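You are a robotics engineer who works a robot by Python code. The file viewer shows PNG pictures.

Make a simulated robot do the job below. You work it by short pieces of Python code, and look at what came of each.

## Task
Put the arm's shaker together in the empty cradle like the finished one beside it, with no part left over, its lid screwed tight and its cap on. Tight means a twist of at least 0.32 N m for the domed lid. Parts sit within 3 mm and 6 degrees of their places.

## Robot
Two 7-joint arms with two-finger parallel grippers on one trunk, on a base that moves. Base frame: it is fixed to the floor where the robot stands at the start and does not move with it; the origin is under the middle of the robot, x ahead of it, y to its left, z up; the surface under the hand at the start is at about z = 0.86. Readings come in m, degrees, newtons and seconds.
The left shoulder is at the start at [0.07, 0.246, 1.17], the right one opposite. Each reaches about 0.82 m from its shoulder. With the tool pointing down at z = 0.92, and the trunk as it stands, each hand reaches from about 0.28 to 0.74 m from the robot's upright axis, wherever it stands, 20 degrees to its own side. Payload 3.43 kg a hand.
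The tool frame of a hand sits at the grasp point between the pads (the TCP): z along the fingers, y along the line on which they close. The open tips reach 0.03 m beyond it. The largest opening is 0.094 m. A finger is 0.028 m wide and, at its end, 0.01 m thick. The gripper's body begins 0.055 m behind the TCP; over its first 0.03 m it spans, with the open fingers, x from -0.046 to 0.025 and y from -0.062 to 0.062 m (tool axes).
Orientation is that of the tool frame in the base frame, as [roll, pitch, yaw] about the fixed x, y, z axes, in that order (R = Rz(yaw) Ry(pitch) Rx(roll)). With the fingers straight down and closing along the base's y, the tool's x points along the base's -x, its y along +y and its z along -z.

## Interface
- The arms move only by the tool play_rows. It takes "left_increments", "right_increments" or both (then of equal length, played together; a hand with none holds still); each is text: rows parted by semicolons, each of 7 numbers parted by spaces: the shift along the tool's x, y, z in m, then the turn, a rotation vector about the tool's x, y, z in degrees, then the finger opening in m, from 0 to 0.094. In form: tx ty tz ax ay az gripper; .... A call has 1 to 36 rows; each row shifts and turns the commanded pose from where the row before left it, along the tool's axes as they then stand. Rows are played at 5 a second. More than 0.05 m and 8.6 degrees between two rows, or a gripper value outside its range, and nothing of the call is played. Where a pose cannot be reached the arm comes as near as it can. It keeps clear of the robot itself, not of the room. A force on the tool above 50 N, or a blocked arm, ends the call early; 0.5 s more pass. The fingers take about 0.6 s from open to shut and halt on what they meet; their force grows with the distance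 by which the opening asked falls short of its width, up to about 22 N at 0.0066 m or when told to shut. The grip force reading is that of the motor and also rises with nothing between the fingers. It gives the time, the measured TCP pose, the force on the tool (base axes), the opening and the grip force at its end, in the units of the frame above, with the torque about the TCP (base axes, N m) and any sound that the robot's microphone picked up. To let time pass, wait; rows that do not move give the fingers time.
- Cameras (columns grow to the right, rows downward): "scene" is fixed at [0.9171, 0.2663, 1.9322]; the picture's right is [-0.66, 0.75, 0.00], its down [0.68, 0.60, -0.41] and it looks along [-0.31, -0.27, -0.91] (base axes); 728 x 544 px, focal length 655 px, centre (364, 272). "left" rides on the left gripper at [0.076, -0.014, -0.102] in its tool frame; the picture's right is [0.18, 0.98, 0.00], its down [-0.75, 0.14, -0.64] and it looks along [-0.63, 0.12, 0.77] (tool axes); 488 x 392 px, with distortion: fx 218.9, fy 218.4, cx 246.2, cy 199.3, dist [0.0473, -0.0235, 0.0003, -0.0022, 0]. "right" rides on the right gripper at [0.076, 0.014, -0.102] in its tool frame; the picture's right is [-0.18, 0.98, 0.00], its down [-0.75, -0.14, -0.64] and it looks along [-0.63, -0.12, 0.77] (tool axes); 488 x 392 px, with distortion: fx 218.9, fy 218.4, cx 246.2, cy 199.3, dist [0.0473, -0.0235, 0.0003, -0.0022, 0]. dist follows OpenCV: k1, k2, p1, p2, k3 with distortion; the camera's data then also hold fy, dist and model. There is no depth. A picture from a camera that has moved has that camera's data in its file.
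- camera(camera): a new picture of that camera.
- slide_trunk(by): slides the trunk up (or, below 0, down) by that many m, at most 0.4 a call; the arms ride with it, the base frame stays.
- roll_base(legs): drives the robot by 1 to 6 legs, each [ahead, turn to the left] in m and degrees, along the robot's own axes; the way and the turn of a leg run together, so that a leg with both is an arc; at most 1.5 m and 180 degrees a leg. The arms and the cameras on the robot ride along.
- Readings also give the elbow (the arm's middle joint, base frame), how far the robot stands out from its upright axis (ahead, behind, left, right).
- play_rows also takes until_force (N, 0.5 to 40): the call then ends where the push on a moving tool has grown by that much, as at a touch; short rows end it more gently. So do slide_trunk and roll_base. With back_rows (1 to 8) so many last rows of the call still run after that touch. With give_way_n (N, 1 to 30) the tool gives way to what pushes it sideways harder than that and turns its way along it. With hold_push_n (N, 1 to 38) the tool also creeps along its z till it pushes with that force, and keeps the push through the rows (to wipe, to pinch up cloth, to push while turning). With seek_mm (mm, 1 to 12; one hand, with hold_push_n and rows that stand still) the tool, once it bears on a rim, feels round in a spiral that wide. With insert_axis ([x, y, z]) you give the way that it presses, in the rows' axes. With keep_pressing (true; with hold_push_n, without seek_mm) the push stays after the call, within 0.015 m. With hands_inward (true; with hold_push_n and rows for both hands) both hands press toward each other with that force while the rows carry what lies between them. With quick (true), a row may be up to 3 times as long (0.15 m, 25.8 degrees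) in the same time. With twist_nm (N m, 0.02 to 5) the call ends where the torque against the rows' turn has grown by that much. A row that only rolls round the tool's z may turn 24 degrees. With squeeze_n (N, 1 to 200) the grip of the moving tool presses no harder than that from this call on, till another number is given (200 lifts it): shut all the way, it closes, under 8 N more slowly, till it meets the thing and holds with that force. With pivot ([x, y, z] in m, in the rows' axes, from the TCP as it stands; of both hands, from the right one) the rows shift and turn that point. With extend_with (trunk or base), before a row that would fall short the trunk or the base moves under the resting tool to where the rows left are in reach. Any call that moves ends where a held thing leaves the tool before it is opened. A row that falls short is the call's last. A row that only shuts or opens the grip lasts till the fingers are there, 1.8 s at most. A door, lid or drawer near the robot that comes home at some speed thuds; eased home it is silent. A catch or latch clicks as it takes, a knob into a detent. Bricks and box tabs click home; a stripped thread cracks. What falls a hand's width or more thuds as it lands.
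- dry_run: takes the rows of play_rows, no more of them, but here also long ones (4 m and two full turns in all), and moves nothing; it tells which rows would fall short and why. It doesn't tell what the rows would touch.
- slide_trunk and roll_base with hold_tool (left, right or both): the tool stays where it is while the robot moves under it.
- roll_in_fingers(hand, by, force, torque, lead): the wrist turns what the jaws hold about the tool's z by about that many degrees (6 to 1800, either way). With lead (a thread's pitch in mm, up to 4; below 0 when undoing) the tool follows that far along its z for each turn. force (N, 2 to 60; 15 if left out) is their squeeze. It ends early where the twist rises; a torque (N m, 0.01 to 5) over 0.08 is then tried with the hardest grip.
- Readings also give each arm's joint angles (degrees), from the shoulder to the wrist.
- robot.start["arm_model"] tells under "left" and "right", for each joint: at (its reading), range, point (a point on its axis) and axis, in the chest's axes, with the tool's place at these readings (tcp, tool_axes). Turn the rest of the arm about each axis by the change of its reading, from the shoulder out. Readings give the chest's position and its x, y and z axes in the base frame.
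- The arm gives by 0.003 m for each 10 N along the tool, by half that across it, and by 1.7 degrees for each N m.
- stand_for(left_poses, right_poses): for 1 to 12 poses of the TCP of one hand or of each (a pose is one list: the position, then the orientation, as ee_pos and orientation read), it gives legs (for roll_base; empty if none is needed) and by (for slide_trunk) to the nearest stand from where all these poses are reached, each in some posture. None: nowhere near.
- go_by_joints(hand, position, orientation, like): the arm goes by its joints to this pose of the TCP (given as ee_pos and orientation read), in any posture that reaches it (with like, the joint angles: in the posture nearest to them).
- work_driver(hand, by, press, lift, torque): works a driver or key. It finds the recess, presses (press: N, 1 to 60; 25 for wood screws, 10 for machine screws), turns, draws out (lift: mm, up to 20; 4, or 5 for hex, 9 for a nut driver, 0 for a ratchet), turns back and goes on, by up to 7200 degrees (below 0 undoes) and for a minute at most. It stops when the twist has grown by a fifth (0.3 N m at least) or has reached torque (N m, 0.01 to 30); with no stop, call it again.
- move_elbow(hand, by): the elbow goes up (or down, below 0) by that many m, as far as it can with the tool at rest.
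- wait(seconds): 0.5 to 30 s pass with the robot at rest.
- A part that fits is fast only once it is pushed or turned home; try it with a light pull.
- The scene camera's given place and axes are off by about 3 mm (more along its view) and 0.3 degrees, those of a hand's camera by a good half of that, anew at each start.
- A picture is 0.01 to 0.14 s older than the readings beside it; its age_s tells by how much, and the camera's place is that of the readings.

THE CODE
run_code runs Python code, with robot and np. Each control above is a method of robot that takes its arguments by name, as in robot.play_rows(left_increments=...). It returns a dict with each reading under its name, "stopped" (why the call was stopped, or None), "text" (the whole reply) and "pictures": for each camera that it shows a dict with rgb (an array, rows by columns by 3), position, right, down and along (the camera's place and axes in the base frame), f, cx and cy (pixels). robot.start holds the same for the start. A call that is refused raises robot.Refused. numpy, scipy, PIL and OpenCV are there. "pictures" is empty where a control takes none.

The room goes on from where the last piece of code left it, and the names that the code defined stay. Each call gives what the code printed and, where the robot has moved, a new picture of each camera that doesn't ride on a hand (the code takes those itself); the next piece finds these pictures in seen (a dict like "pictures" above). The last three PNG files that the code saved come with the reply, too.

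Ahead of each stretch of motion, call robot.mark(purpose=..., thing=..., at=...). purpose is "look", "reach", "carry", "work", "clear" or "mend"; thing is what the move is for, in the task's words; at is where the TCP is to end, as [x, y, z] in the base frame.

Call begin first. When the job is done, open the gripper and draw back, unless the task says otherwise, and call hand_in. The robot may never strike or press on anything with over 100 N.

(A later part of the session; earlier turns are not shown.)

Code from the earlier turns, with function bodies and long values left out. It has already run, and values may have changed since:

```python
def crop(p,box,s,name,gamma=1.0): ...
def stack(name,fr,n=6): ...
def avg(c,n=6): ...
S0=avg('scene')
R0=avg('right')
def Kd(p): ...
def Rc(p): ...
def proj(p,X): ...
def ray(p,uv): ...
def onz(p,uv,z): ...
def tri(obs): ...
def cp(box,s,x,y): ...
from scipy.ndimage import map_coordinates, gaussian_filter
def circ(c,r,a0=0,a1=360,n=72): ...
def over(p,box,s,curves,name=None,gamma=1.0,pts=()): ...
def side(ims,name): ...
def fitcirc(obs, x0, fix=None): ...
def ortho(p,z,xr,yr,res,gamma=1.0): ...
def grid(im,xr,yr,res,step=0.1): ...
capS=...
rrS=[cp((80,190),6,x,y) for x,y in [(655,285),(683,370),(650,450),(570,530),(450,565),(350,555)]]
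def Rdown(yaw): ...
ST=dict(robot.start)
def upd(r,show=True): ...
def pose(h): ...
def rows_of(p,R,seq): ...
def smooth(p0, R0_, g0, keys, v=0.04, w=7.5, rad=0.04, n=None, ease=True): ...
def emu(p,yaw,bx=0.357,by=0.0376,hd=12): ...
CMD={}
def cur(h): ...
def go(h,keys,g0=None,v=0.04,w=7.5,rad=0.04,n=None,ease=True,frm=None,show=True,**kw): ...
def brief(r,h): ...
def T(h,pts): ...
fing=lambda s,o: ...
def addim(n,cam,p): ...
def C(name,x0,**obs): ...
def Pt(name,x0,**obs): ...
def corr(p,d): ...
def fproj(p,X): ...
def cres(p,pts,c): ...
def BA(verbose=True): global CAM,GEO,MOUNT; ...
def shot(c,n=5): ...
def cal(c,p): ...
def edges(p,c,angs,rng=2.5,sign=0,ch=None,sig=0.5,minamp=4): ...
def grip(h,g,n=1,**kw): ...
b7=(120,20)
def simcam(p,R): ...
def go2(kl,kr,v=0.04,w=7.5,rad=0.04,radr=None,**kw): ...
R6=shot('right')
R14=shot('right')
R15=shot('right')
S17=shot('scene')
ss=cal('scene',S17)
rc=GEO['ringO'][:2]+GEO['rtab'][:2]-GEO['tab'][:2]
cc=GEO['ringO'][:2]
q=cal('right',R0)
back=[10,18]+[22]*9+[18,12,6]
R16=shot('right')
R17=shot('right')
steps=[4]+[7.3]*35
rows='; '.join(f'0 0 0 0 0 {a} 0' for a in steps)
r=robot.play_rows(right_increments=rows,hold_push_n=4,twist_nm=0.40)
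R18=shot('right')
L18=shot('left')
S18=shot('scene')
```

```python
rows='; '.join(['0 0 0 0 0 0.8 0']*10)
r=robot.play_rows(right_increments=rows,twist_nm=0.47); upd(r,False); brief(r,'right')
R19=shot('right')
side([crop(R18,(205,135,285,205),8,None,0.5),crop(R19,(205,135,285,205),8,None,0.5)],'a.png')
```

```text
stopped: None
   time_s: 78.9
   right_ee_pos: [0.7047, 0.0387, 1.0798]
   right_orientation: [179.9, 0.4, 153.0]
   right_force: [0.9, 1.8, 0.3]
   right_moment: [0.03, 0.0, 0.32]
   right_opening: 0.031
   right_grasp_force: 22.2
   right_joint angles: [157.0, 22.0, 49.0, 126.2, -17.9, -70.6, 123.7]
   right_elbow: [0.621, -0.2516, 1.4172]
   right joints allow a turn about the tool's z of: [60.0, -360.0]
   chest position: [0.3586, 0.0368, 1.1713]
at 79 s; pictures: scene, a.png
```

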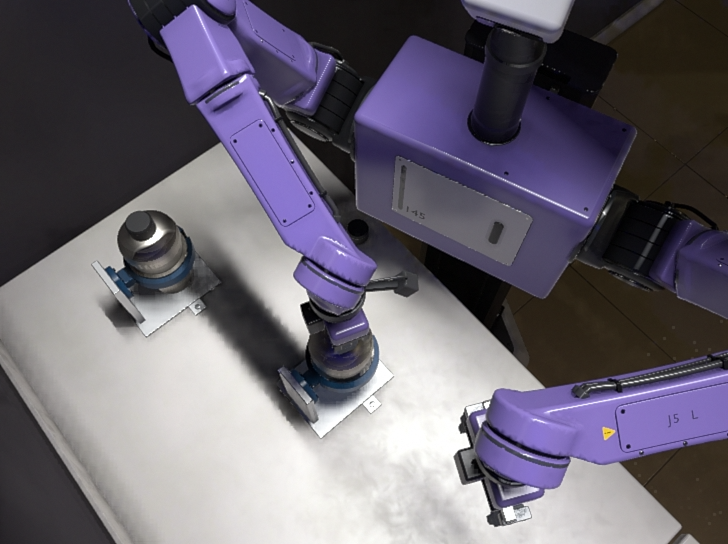

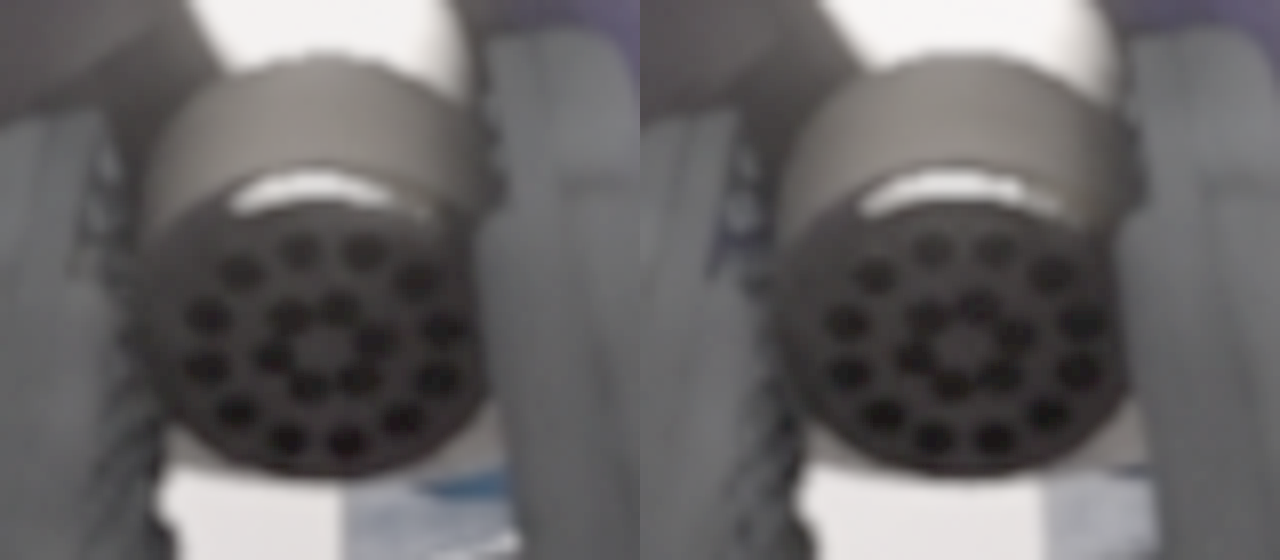

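```python
def holeang(P,ztop,uv0):
    q=cal('right',P); g=gaussian_filter(P['rgb'].astype(float).mean(2),0.4)
    c0=onz(q,uv0,ztop); best=None
    a=np.radians(np.arange(0,360,2))
    for dx in np.arange(-.0012,.00121,.0002):
      for dy in np.arange(-.0012,.00121,.0002):
        X=np.c_[c0[0]+dx+0.0098*np.cos(a),c0[1]+dy+0.0098*np.sin(a),np.full(len(a),ztop)]
        uv=fproj(q,X); v=map_coordinates(g,[uv[:,1],uv[:,0]],order=1)
        F=np.sum((v.mean()-v)*np.exp(12j*a))
        if best is None or abs(F)>abs(best): best=F
    return np.degrees(np.angle(best))/12,abs(best)
for n,P,z,uv in [('R14',R14,1.0854,(245,177.8)),('R15',R15,1.0826,(245,177.8)),('R16',R16,1.0826,(245.3,174.8)),('R17',R17,1.0826,(244.8,175)),('R18',R18,1.0798,(245,178)),('R19',R19,1.0798,(245,178))]:
    print(n,holeang(P,z-0.014,uv))
side([ortho(cal('right',P),0.966,(0.635,0.675),(0.02,0.075),0.0001,0.7) for P in (R6,R18,R19)],'a.png')
```

```text
R14 (np.float64(13.256024117653434), np.float64(1507.4744376911963))
R15 (np.float64(-2.2659386126641583), np.float64(363.95601246794365))
R16 (np.float64(-2.0668194320917883), np.float64(457.37322559866703))
R17 (np.float64(-2.3674075039013545), np.float64(406.45756468968904))
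R18 (np.float64(10.43942256641985), np.float64(257.64497985002953))
R19 (np.float64(7.3815446043234525), np.float64(261.04897359977616))
at 79 s; pictures: a.png
```

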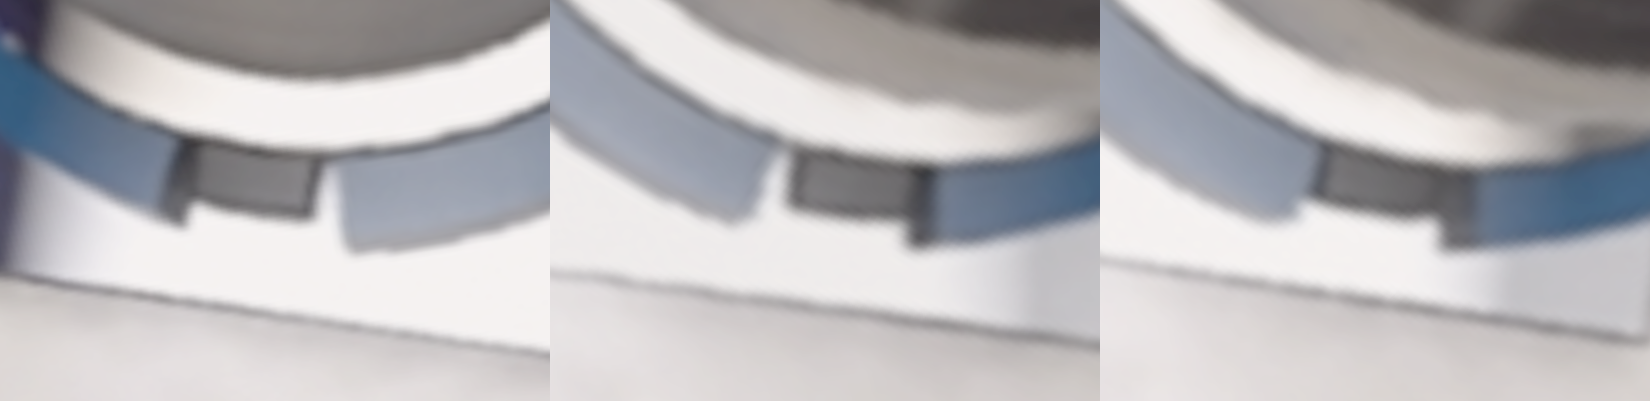

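```python
rows='; '.join(['0 0 0 0 0 0 0']*3+['0 0 0 0 0 2.5 0']*7)
r=robot.play_rows(right_increments=rows,hold_push_n=12,twist_nm=0.2); upd(r,False); brief(r,'right')
R20=shot('right')
print(holeang(R20,1.0798-0.014,(245,178)))
side([ortho(cal('right',P),0.966,(0.635,0.675),(0.02,0.075),0.0001,0.7) for P in (R19,R20)],'a.png')
side([crop(R19,(160,30,330,220),4,None,0.7),crop(R20,(160,30,330,220),4,None,0.7)],'b.png')
```

```text
stopped: None
   time_s: 81.3
   right_ee_pos: [0.7029, 0.041, 1.0785]
   right_orientation: [179.4, 0.5, 135.6]
   right_force: [0.5, 2.9, 9.6]
   right_moment: [0.02, -0.2, 0.49]
   right_opening: 0.0308
   right_grasp_force: 21.8
   right_joint angles: [161.6, 17.7, 45.3, 126.5, -13.6, -66.0, 134.9]
   right_elbow: [0.5998, -0.2321, 1.4293]
   right joints allow a turn about the tool's z of: [50.0, -360.0]
   chest position: [0.3576, 0.037, 1.1697]
(np.float64(2.978770111604209), np.float64(242.15627333361243))
at 81 s; pictures: scene, a.png, b.png
```

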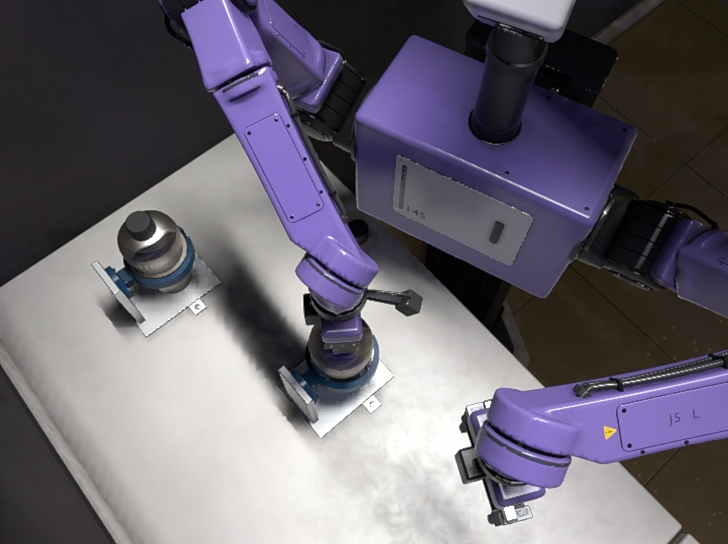

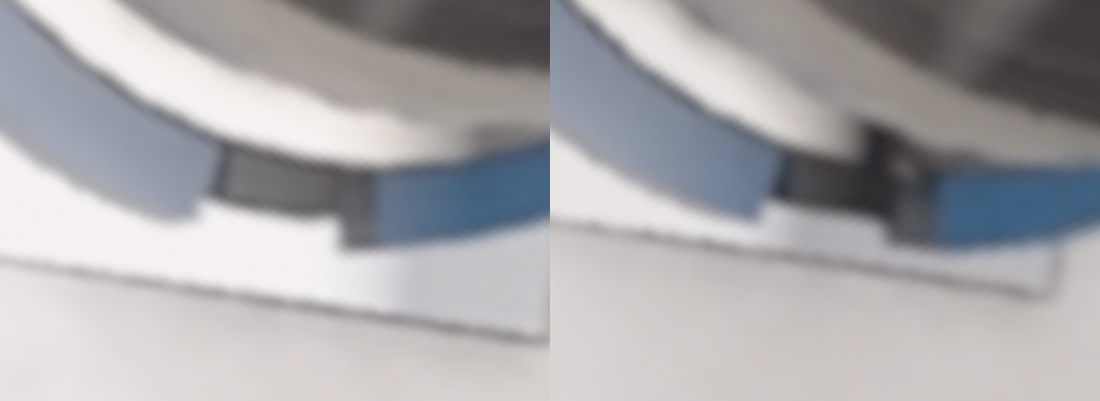

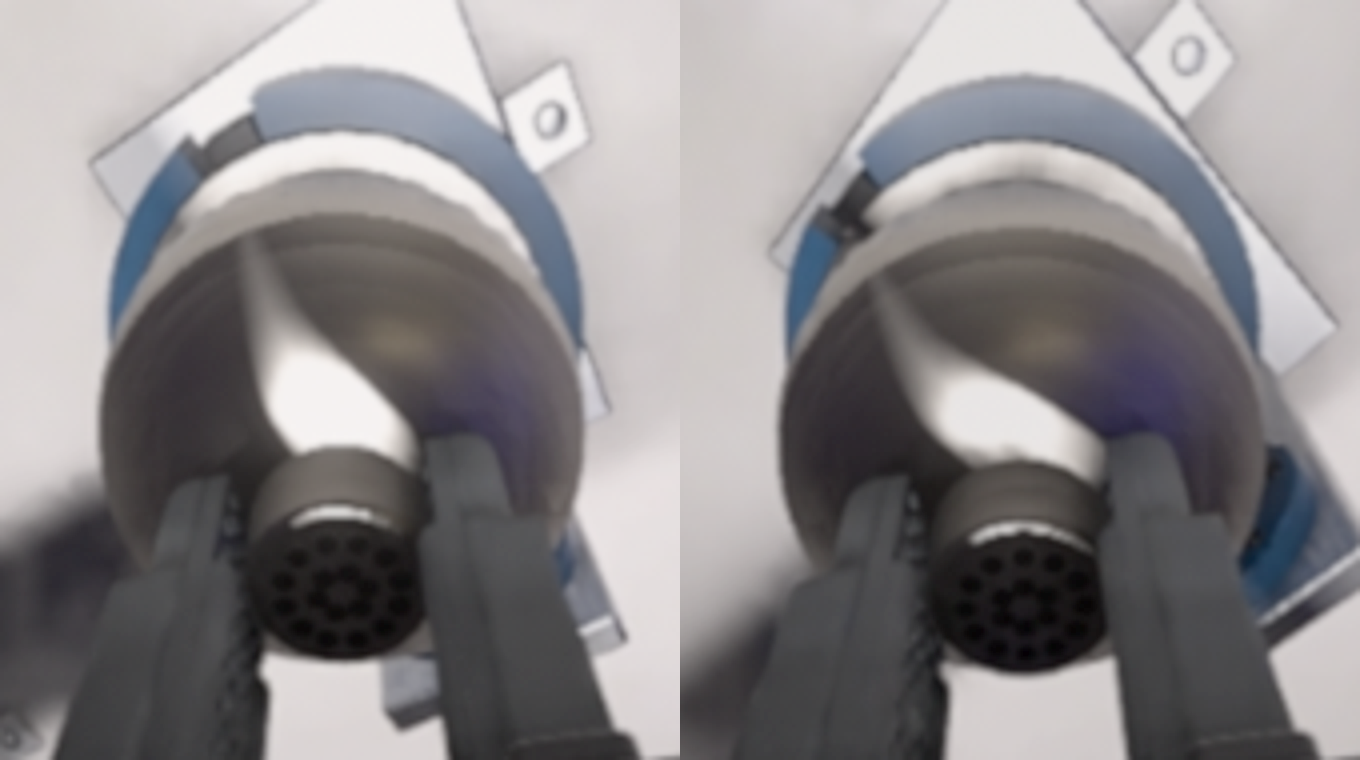

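```python
robot.mark(purpose='clear',thing='domed lid',at=[0.703,0.041,1.135])
r=robot.play_rows(right_increments='0 0 -0.003 0 0 -0.6 0.04; 0 0 -0.002 0 0 0 0.05; 0 0 -0.012 0 0 0 0.056; 0 0 -0.02 0 0 0 0.062; 0 0 -0.015 0 0 0 0.062; 0 0 -0.007 0 0 0 0.062'); CMD['rightg']=0.062; upd(r,False); brief(r,'right')
R21=shot('right');L21=shot('left')
assert ST['right_ee_pos'][2]>1.125
robot.mark(purpose='reach',thing='cap',at=[0.413,0.073,1.135])
r=upd(robot.roll_base(legs=[[-0.15,-36],[-0.15,36]]))
R22=shot('right');L22=shot('left');S22=shot('scene')
side([crop(R21,(160,30,330,220),4,None,0.7),crop(L21,(0,100,140,240),5,None,0.8)],'a.png')
crop(S22,(90,190,410,445),4,'b.png',0.8)
side([crop(R22,(0,0,488,392),1.6,None,0.7),crop(L22,(0,0,488,392),1.6,None,0.7)],'c.png')
```

```text
stopped: None
   time_s: 83.0
   right_ee_pos: [0.7045, 0.0383, 1.1323]
   right_orientation: [179.8, 0.1, 135.2]
   right_force: [-0.2, -0.4, -0.1]
   right_moment: [0.02, 0.01, -0.04]
   right_opening: 0.0619
   right_grasp_force: 0.1
   right_joint angles: [161.8, 23.9, 51.0, 121.9, -8.7, -80.4, 141.3]
   right_elbow: [0.5971, -0.2638, 1.4233]
   right joints allow a turn about the tool's z of: [40.0, -360.0]
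   chest position: [0.3589, 0.0359, 1.1696]
time_s: 87.3
left_ee_pos: [0.4449, 0.3353, 1.1679]
left_orientation: [-179.8, 0.3, 145.6]
left_force: [-0.8, 0.0, 0.2]
left_moment: [0.0, 0.0, -0.01]
left_opening: 0.0939
left_grasp_force: 0.0
left_joint angles: [152.2, 42.0, 49.9, 109.5, -15.2, -103.1, 35.4]
left_elbow: [0.1658, 0.5246, 1.3638]
right_ee_pos: [0.408, 0.0729, 1.1338]
right_orientation: [179.9, 0.1, 135.4]
right_force: [0.1, -0.1, 0.7]
right_moment: [-0.02, -0.02, 0.02]
right_opening: 0.0619
right_grasp_force: 0.0
right_joint angles: [161.9, 23.7, 50.9, 121.9, -8.6, -80.4, 141.2]
right_elbow: [0.3066, -0.2263, 1.4274]
trunk travel left (down, up): [-0.75, 0.09]
robot x, y, heading: [0.0633, 0.0682, 12.2]
stands out: [0.483, 0.272, 0.502, 0.414]
chest position: [0.0632, 0.0701, 1.17]
chest axes: [[0.9782, 0.2075, 0.0006], [-0.2075, 0.9782, -0.0004], [-0.0006, 0.0002, 1.0]]
at 87 s; pictures: scene, a.png, b.png, c.png
```

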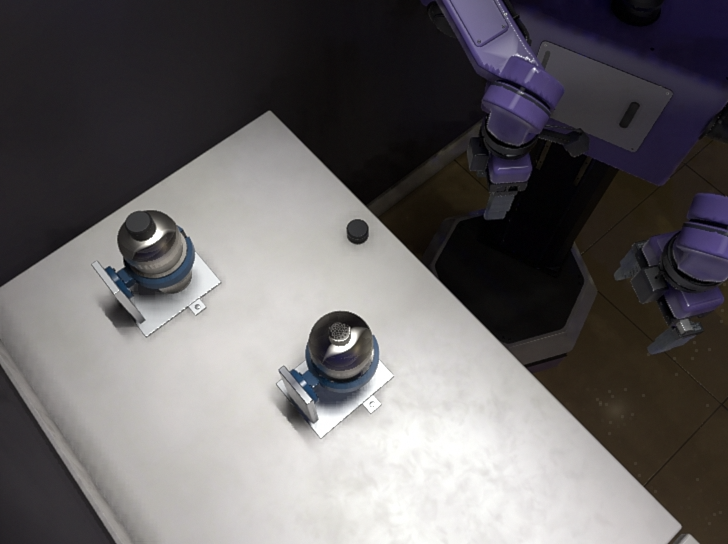

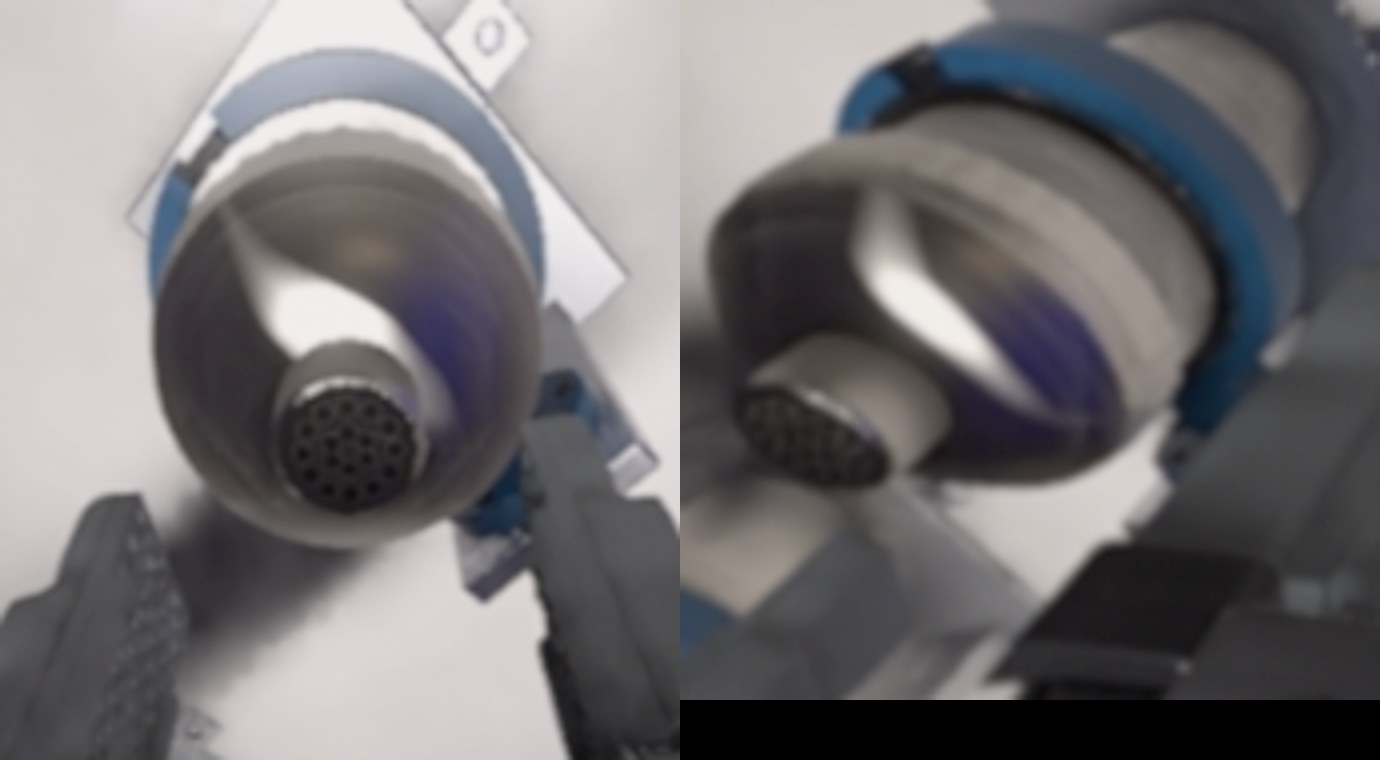

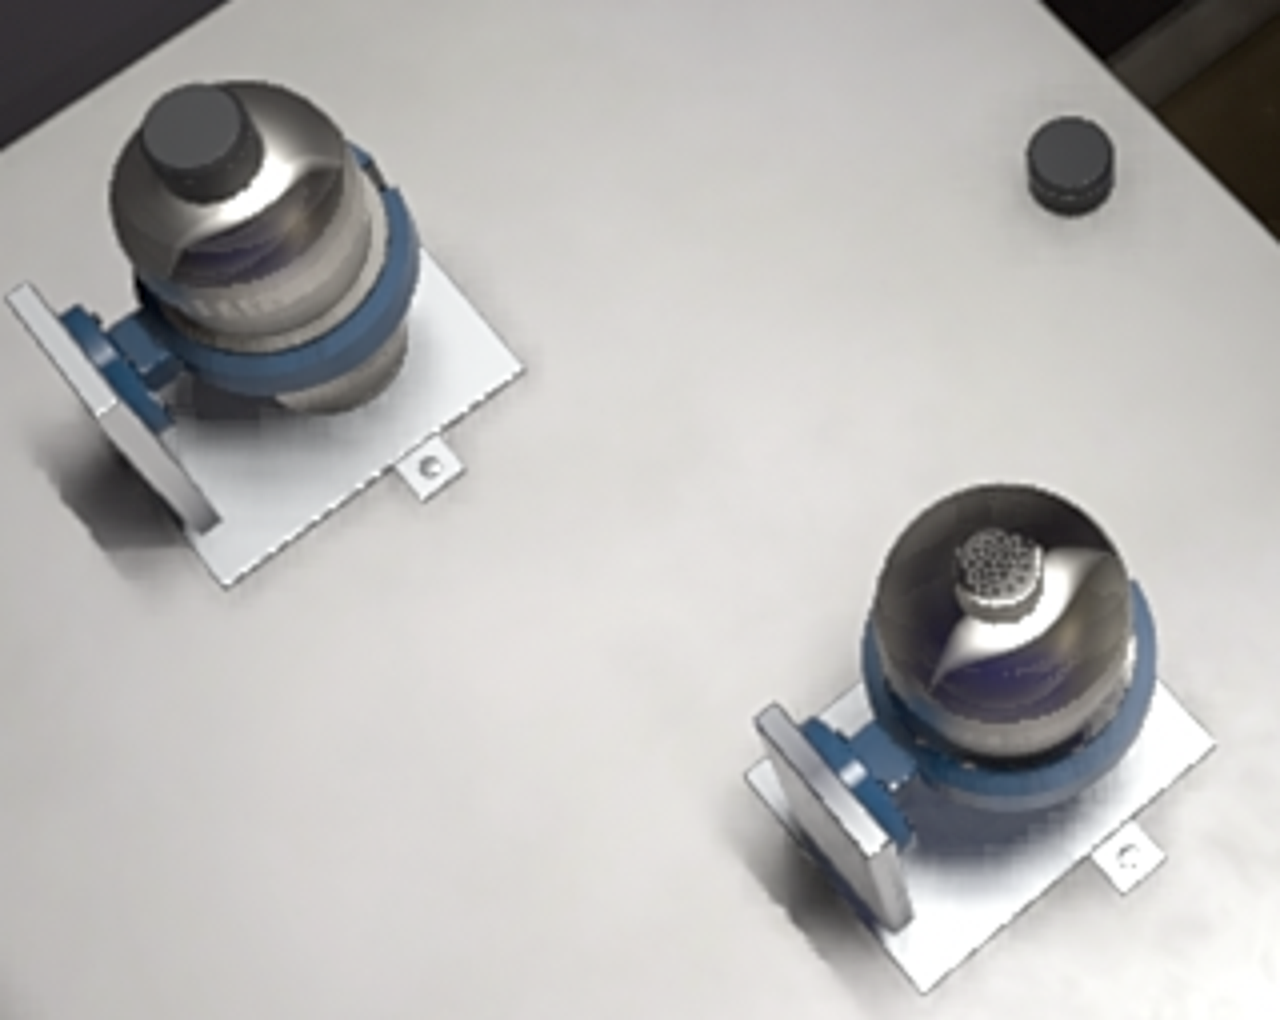

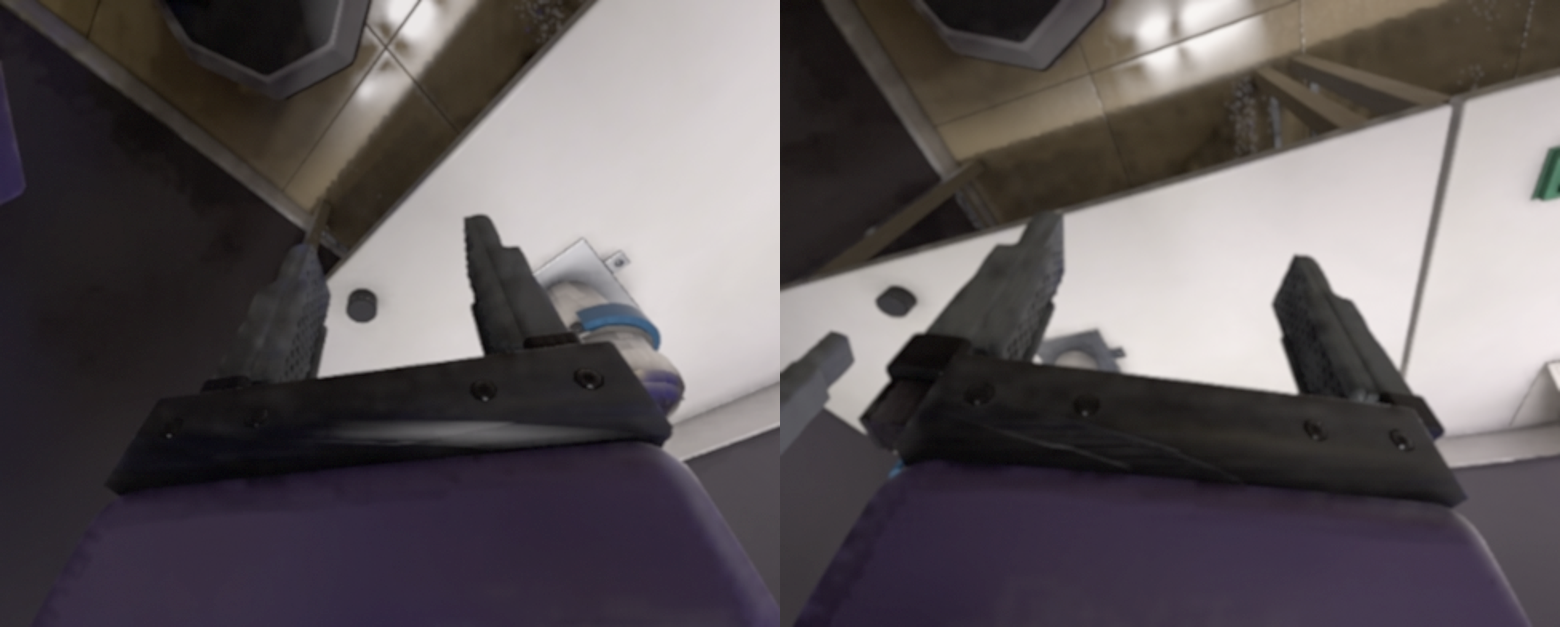

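```python
ss=cal('scene',S22); print(fitcirc([(ss,capS)],[.49,-.117,.884,.02],[2]))
cap=[0.4937,-0.1165]
p,R=pose('right')
print(robot.dry_run(right_increments=rows_of(p,R,[(np.array([*cap,1.0]),Rdown(-15),.062),(np.array([*cap,0.896]),Rdown(-15),.062),(np.array([*cap,1.1]),Rdown(-15),.062),(np.array([.705,.04,1.13]),Rdown(0),.062),(np.array([.705,.04,1.08]),Rdown(0),.062)]))['text'])
robot.mark(purpose='reach',thing='cap',at=[*cap,0.896])
r=go('right',[([*cap,1.02],Rdown(-15),0.062),([*cap,0.94],Rdown(-15),0.062)],v=0.033,rad=0.07)
print([l for l in r['text'].split('\n') if l.startswith('stands')])
R23=shot('right'); q=cal('right',R23)
over(q,(120,20,400,280),4,[circ([*cap,.884],.0198),circ([*cap,.86],.0198),T('right',fing(1,0.062)),T('right',fing(-1,0.062))],'a.png',0.6)
```

```text
(array([ 0.4935, -0.1172,  0.884 ,  0.0196]), np.float64(0.12238481172505113))
every row is in reach
stopped: None
   time_s: 90.1
   right_ee_pos: [0.4961, -0.117, 0.9394]
   right_orientation: [179.9, -0.2, 164.8]
   right_force: [-0.7, -0.4, -0.4]
   right_moment: [0.0, 0.0, 0.0]
   right_opening: 0.0619
   right_grasp_force: 0.1
   right_joint angles: [141.9, 63.4, 26.2, 130.3, -60.9, -77.4, 102.1]
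   right_elbow: [0.3418, -0.3794, 1.2649]
   right joints allow a turn about the tool's z of: [170.0, -280.0]
   chest position: [0.0644, 0.069, 1.17]
['stands out: [0.484, 0.272, 0.501, 0.578]']
at 90 s; pictures: scene, a.png
```

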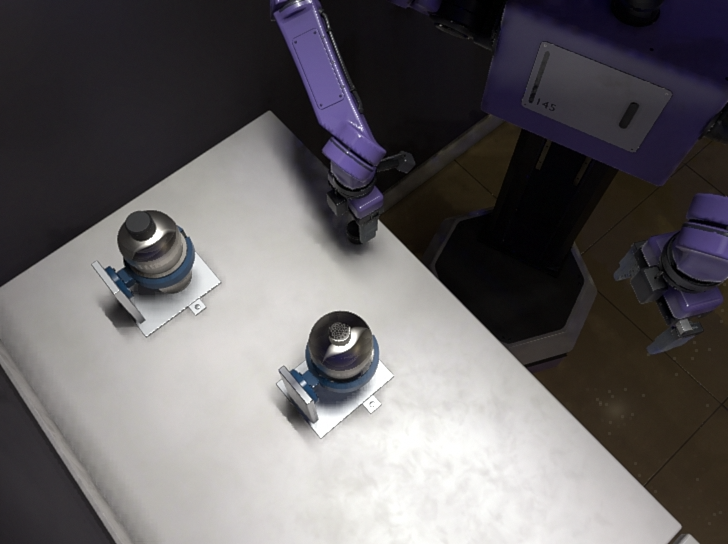

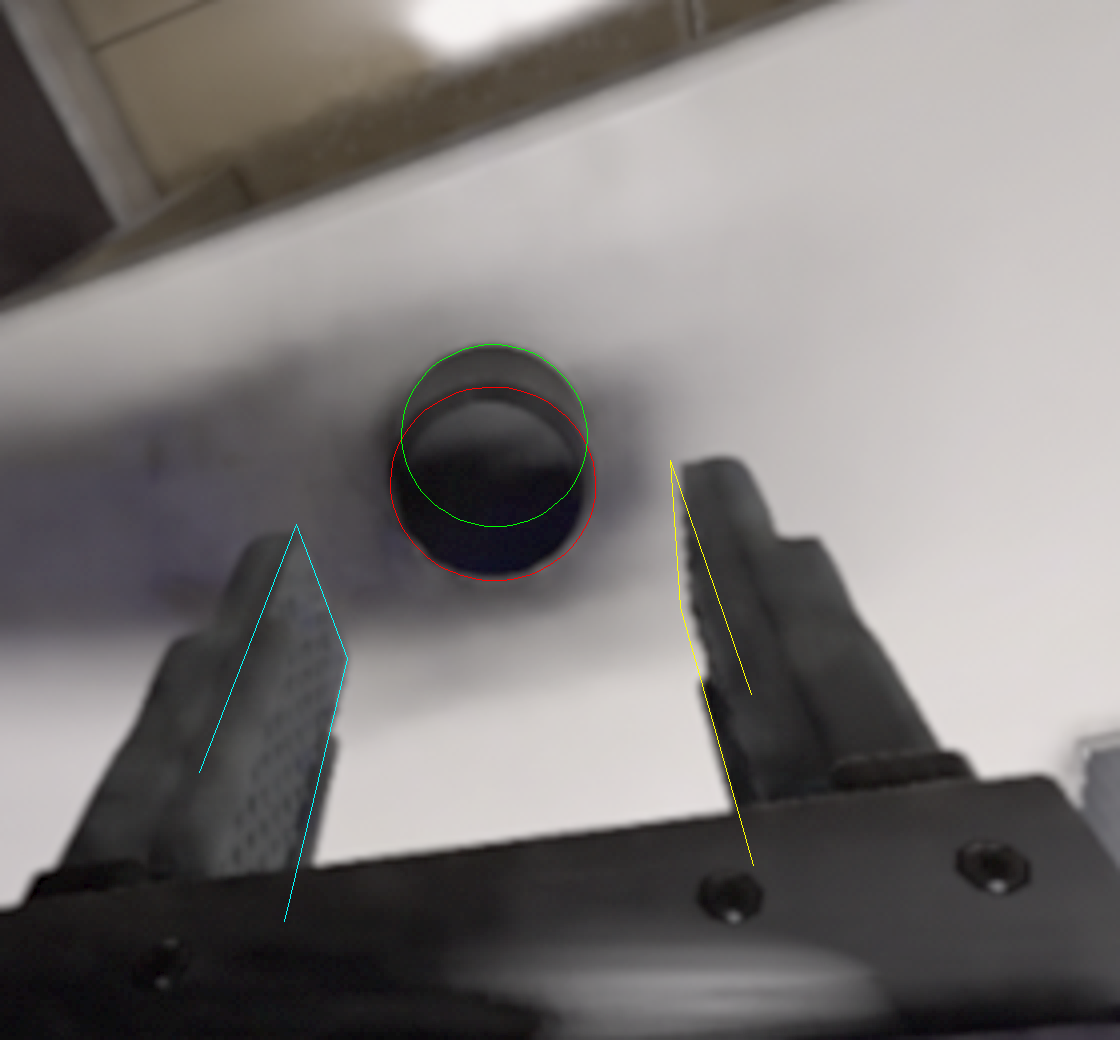

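```python
q=cal('right',R22)
crop(R22,(0,0,230,180),5,'a.png',0.45)
ss=cal('scene',S0)
print('scene foot',onz(ss,[cp((340,60),3.5,135,548),cp((340,60),3.5,400,350),cp((340,60),3.5,620,180)],0.0))
for z in (0.06,0.08,0.1): print('scene top',z,onz(ss,[cp((340,60),3.5,95,508),cp((340,60),3.5,400,272),cp((340,60),3.5,648,95)],z))
print('table right edge',onz(ss,[(269,111),(0,288)],0.86))
print('R22 foot',onz(q,[(40/1.6,0),(150/1.6,85/1.6),(283/1.6,190/1.6)],0.0))
for z in (0.06,0.08,0.1): print('R22 top',z,onz(q,[(5/1.6,0),(150/1.6,112/1.6),(295/1.6,222/1.6)],z))
```

```text
scene foot [[ 0.0602 -0.414  -0.    ]
 [-0.2882 -0.3605  0.    ]
 [-0.6067 -0.3168 -0.    ]]
scene top 0.06 [[ 0.0786 -0.4495  0.06  ]
 [-0.324  -0.3977  0.06  ]
 [-0.6674 -0.3403  0.06  ]]
scene top 0.08 [[ 0.0875 -0.4419  0.08  ]
 [-0.3108 -0.3907  0.08  ]
 [-0.6505 -0.3338  0.08  ]]
scene top 0.1 [[ 0.0964 -0.4343  0.1   ]
 [-0.2976 -0.3836  0.1   ]
 [-0.6337 -0.3274  0.1   ]]
table right edge [[ 0.3989 -0.4389  0.86  ]
 [ 0.9939 -0.5274  0.86  ]]
R22 foot [[-0.4005 -0.3434  0.    ]
 [-0.1216 -0.3839  0.    ]
 [ 0.3107 -0.4485  0.    ]]
R22 top 0.06 [[-0.441  -0.3669  0.06  ]
 [-0.0845 -0.4288  0.06  ]
 [ 0.3924 -0.5016  0.06  ]]
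R22 top 0.08 [[-0.4273 -0.3584  0.08  ]
 [-0.0768 -0.4192  0.08  ]
 [ 0.392  -0.4907  0.08  ]]
R22 top 0.1 [[-0.4136 -0.3499  0.1   ]
 [-0.0691 -0.4096  0.1   ]
 [ 0.3915 -0.4799  0.1   ]]
at 90 s; pictures: a.png
```

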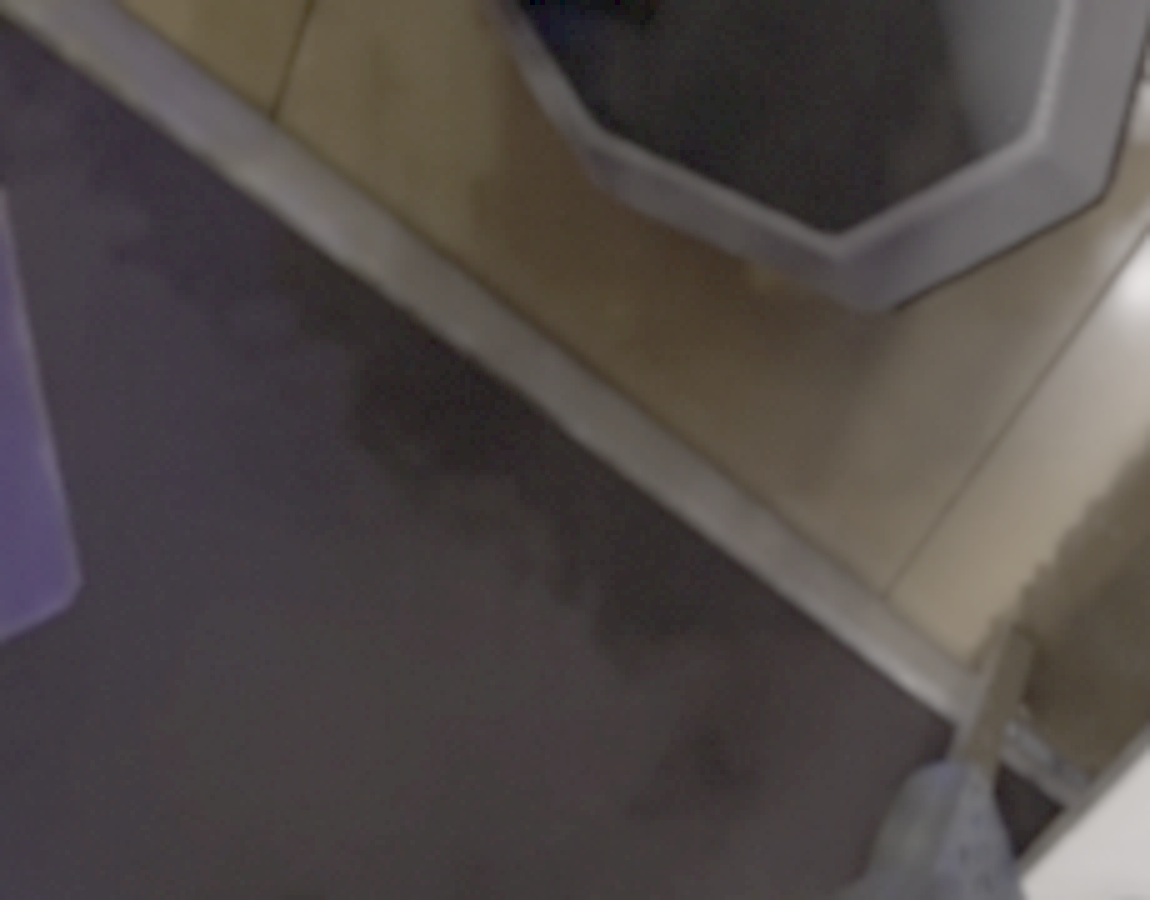

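```python
q=cal('right',R23)
cs=[cp(b7,4,*z) for z in [(393,480),(410,535),(450,567),(495,577),(545,562),(578,525),(590,470)]]
cb=[cp(b7,4,*z) for z in [(492,346),(450,357),(420,385),(535,358),(568,388)]]
x1,_=fitcirc([(q,cs)],[.494,-.117,.883,.0196],[2]);x2,_=fitcirc([(q,cb)],[.494,-.117,.86,.0196],[2,3]);print(x1,x2)
p0,R0r=pose('right'); off=(x1[:2]+x2[:2])/2-p0[:2]; print(off)
robot.mark(purpose='reach',thing='cap',at=[*cap,0.896])
r=robot.move_elbow(hand='right',by=0.09); upd(r,False); brief(r,'right')
p,R=pose('right'); t=p0[:2]+off+R.apply([0,-0.0005,0])[:2]
r=go('right',[([*t,0.92],Rdown(-15),0.062),([*t,0.8965],Rdown(-15),0.056)],v=0.015,rad=0.008)
R24=shot('right'); q=cal('right',R24)
over(q,(120,20,400,280),4,[circ([*t,.884],.0198),circ([*t,.86],.0198),T('right',fing(1,0.056)),T('right',fing(-1,0.056))],'a.png',0.6)
```

```text
[ 0.4937 -0.117   0.883   0.0191] [ 0.4939 -0.1169  0.86    0.0196]
[-0.0023  0.0001]
stopped: None
   time_s: 91.2
   right_ee_pos: [0.496, -0.1165, 0.9398]
   right_orientation: [179.9, -0.1, 164.7]
   right_force: [-0.8, -0.8, -0.3]
   right_moment: [-0.01, -0.01, -0.02]
   right_opening: 0.0619
   right_grasp_force: 0.1
   right_joint angles: [153.1, 42.2, 10.0, 130.4, -52.6, -54.2, 88.6]
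   right_elbow: [0.3475, -0.3185, 1.3496]
   chest position: [0.0643, 0.0695, 1.1693]
stopped: None
   time_s: 92.3
   right_ee_pos: [0.4938, -0.1172, 0.8952]
   right_orientation: [-180.0, -0.1, 165.6]
   right_force: [0.0, 0.5, 0.2]
   right_moment: [0.03, 0.03, 0.0]
   right_opening: 0.0558
   right_grasp_force: 0.0
   right_joint angles: [144.8, 40.1, 9.8, 129.2, -61.3, -46.5, 90.7]
   right_elbow: [0.3709, -0.3024, 1.3377]
   right joints allow a turn about the tool's z of: [180.0, -280.0]
   chest position: [0.0647, 0.069, 1.1698]
at 92 s; pictures: scene, a.png
```

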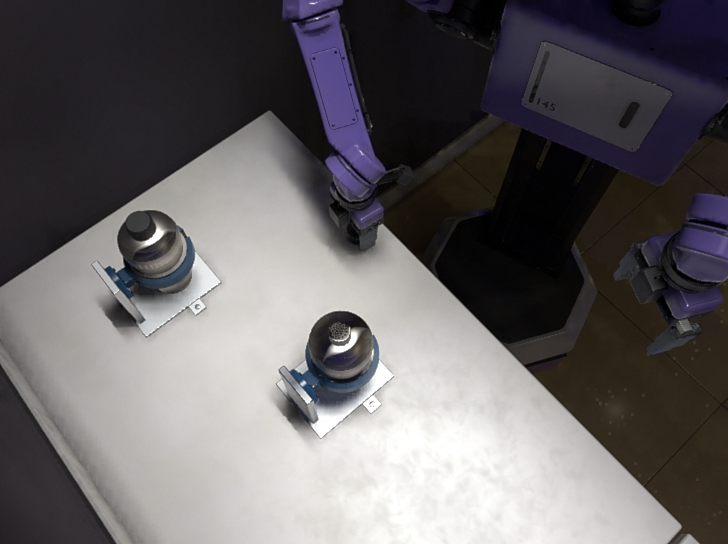

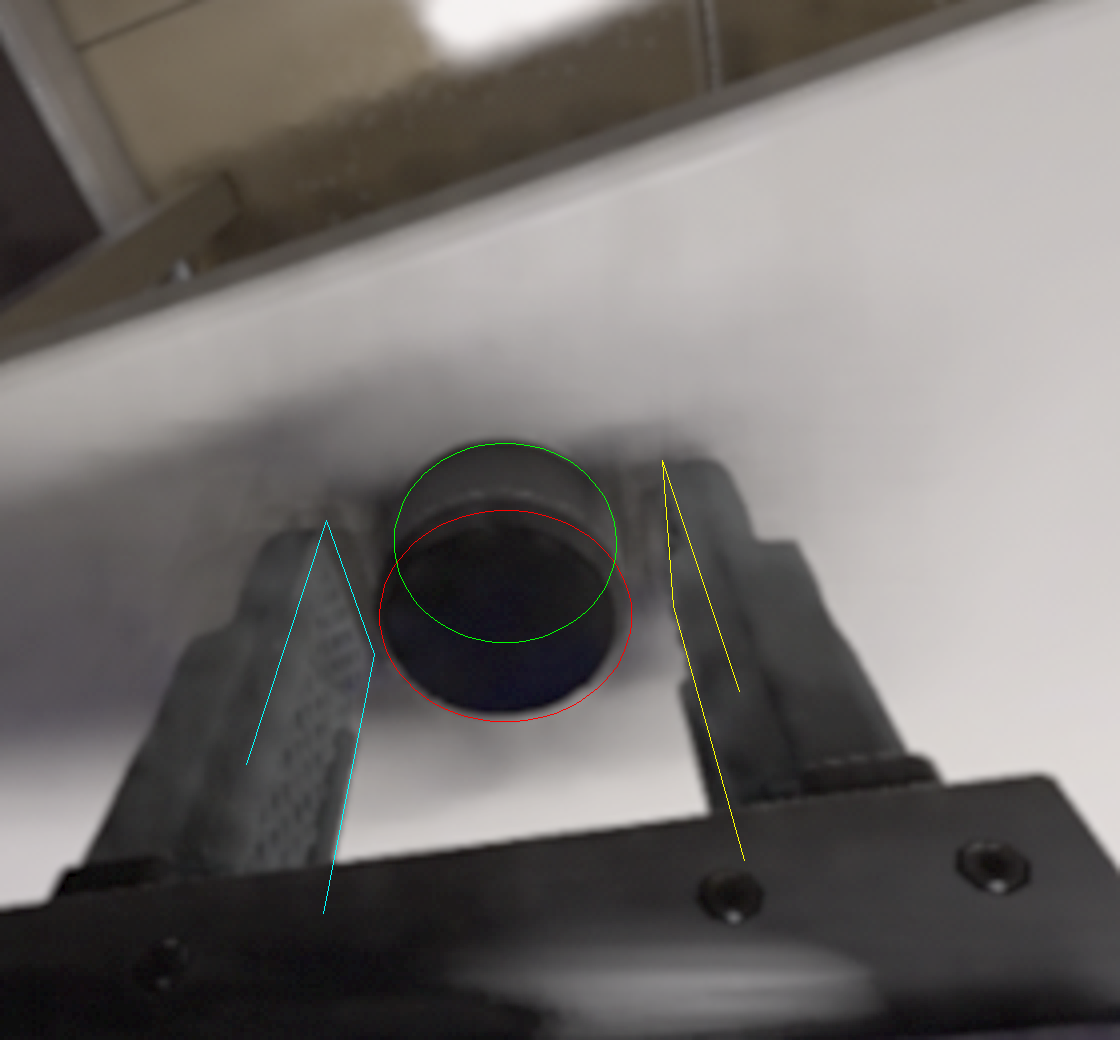

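```python
r=grip('right',0.0)
R25=shot('right'); capgrip=pose('right')
assert 0.034<ST['right_opening']<0.043
p,R=pose('right')
robot.mark(purpose='carry',thing='cap',at=[0.7052,0.0393,1.082])
r=go('right',[([p[0]+0.01,p[1]+0.008,0.98],Rdown(-15),0),([0.58,-0.05,1.13],Rdown(-10),0),([0.7052,0.0393,1.135],Rdown(-8),0),([0.7052,0.0393,1.114],Rdown(-8),0)],v=0.035,rad=0.06)
R26=shot('right');L26=shot('left');S26=shot('scene'); q=cal('right',R26)
over(q,(140,30,360,250),5,[circ([.7052,.0393,1.066],.0155),circ([.7052,.0393,1.0265],.047),circ(GEO['ringO'],.0567)],'a.png',0.6)
crop(S26,(280,255,410,405),6,'b.png',0.8)
```

```text
stopped: None
   time_s: 92.8
   right_ee_pos: [0.4936, -0.1171, 0.8951]
   right_orientation: [-180.0, -0.1, 165.6]
   right_force: [0.4, 0.9, 0.2]
   right_mean force: [0.16, 0.12, 0.28]
   right_moment: [0.01, 0.02, 0.02]
   right_opening: 0.0403
   right_grasp_force: 22.0
   right_joint angles: [144.8, 40.0, 9.8, 129.2, -61.4, -46.4, 90.8]
   right_elbow: [0.3709, -0.3024, 1.3377]
   right joints allow a turn about the tool's z of: [180.0, -280.0]
   chest position: [0.0645, 0.069, 1.1698]
stopped: None
   time_s: 96.1
   right_ee_pos: [0.7061, 0.039, 1.1152]
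   right_orientation: [179.9, 0.0, 171.7]
   right_force: [-0.4, 0.9, 0.0]
   right_moment: [-0.02, -0.03, 0.02]
   right_opening: 0.0403
   right_grasp_force: 21.9
   right_joint angles: [129.0, 10.7, 36.3, 58.7, -4.5, -97.2, 73.8]
   right_elbow: [0.4274, -0.1426, 1.3323]
   right joints allow a turn about the tool's z of: [120.0, -300.0]
   chest position: [0.0648, 0.0694, 1.1693]
at 96 s; pictures: scene, a.png, b.png
```

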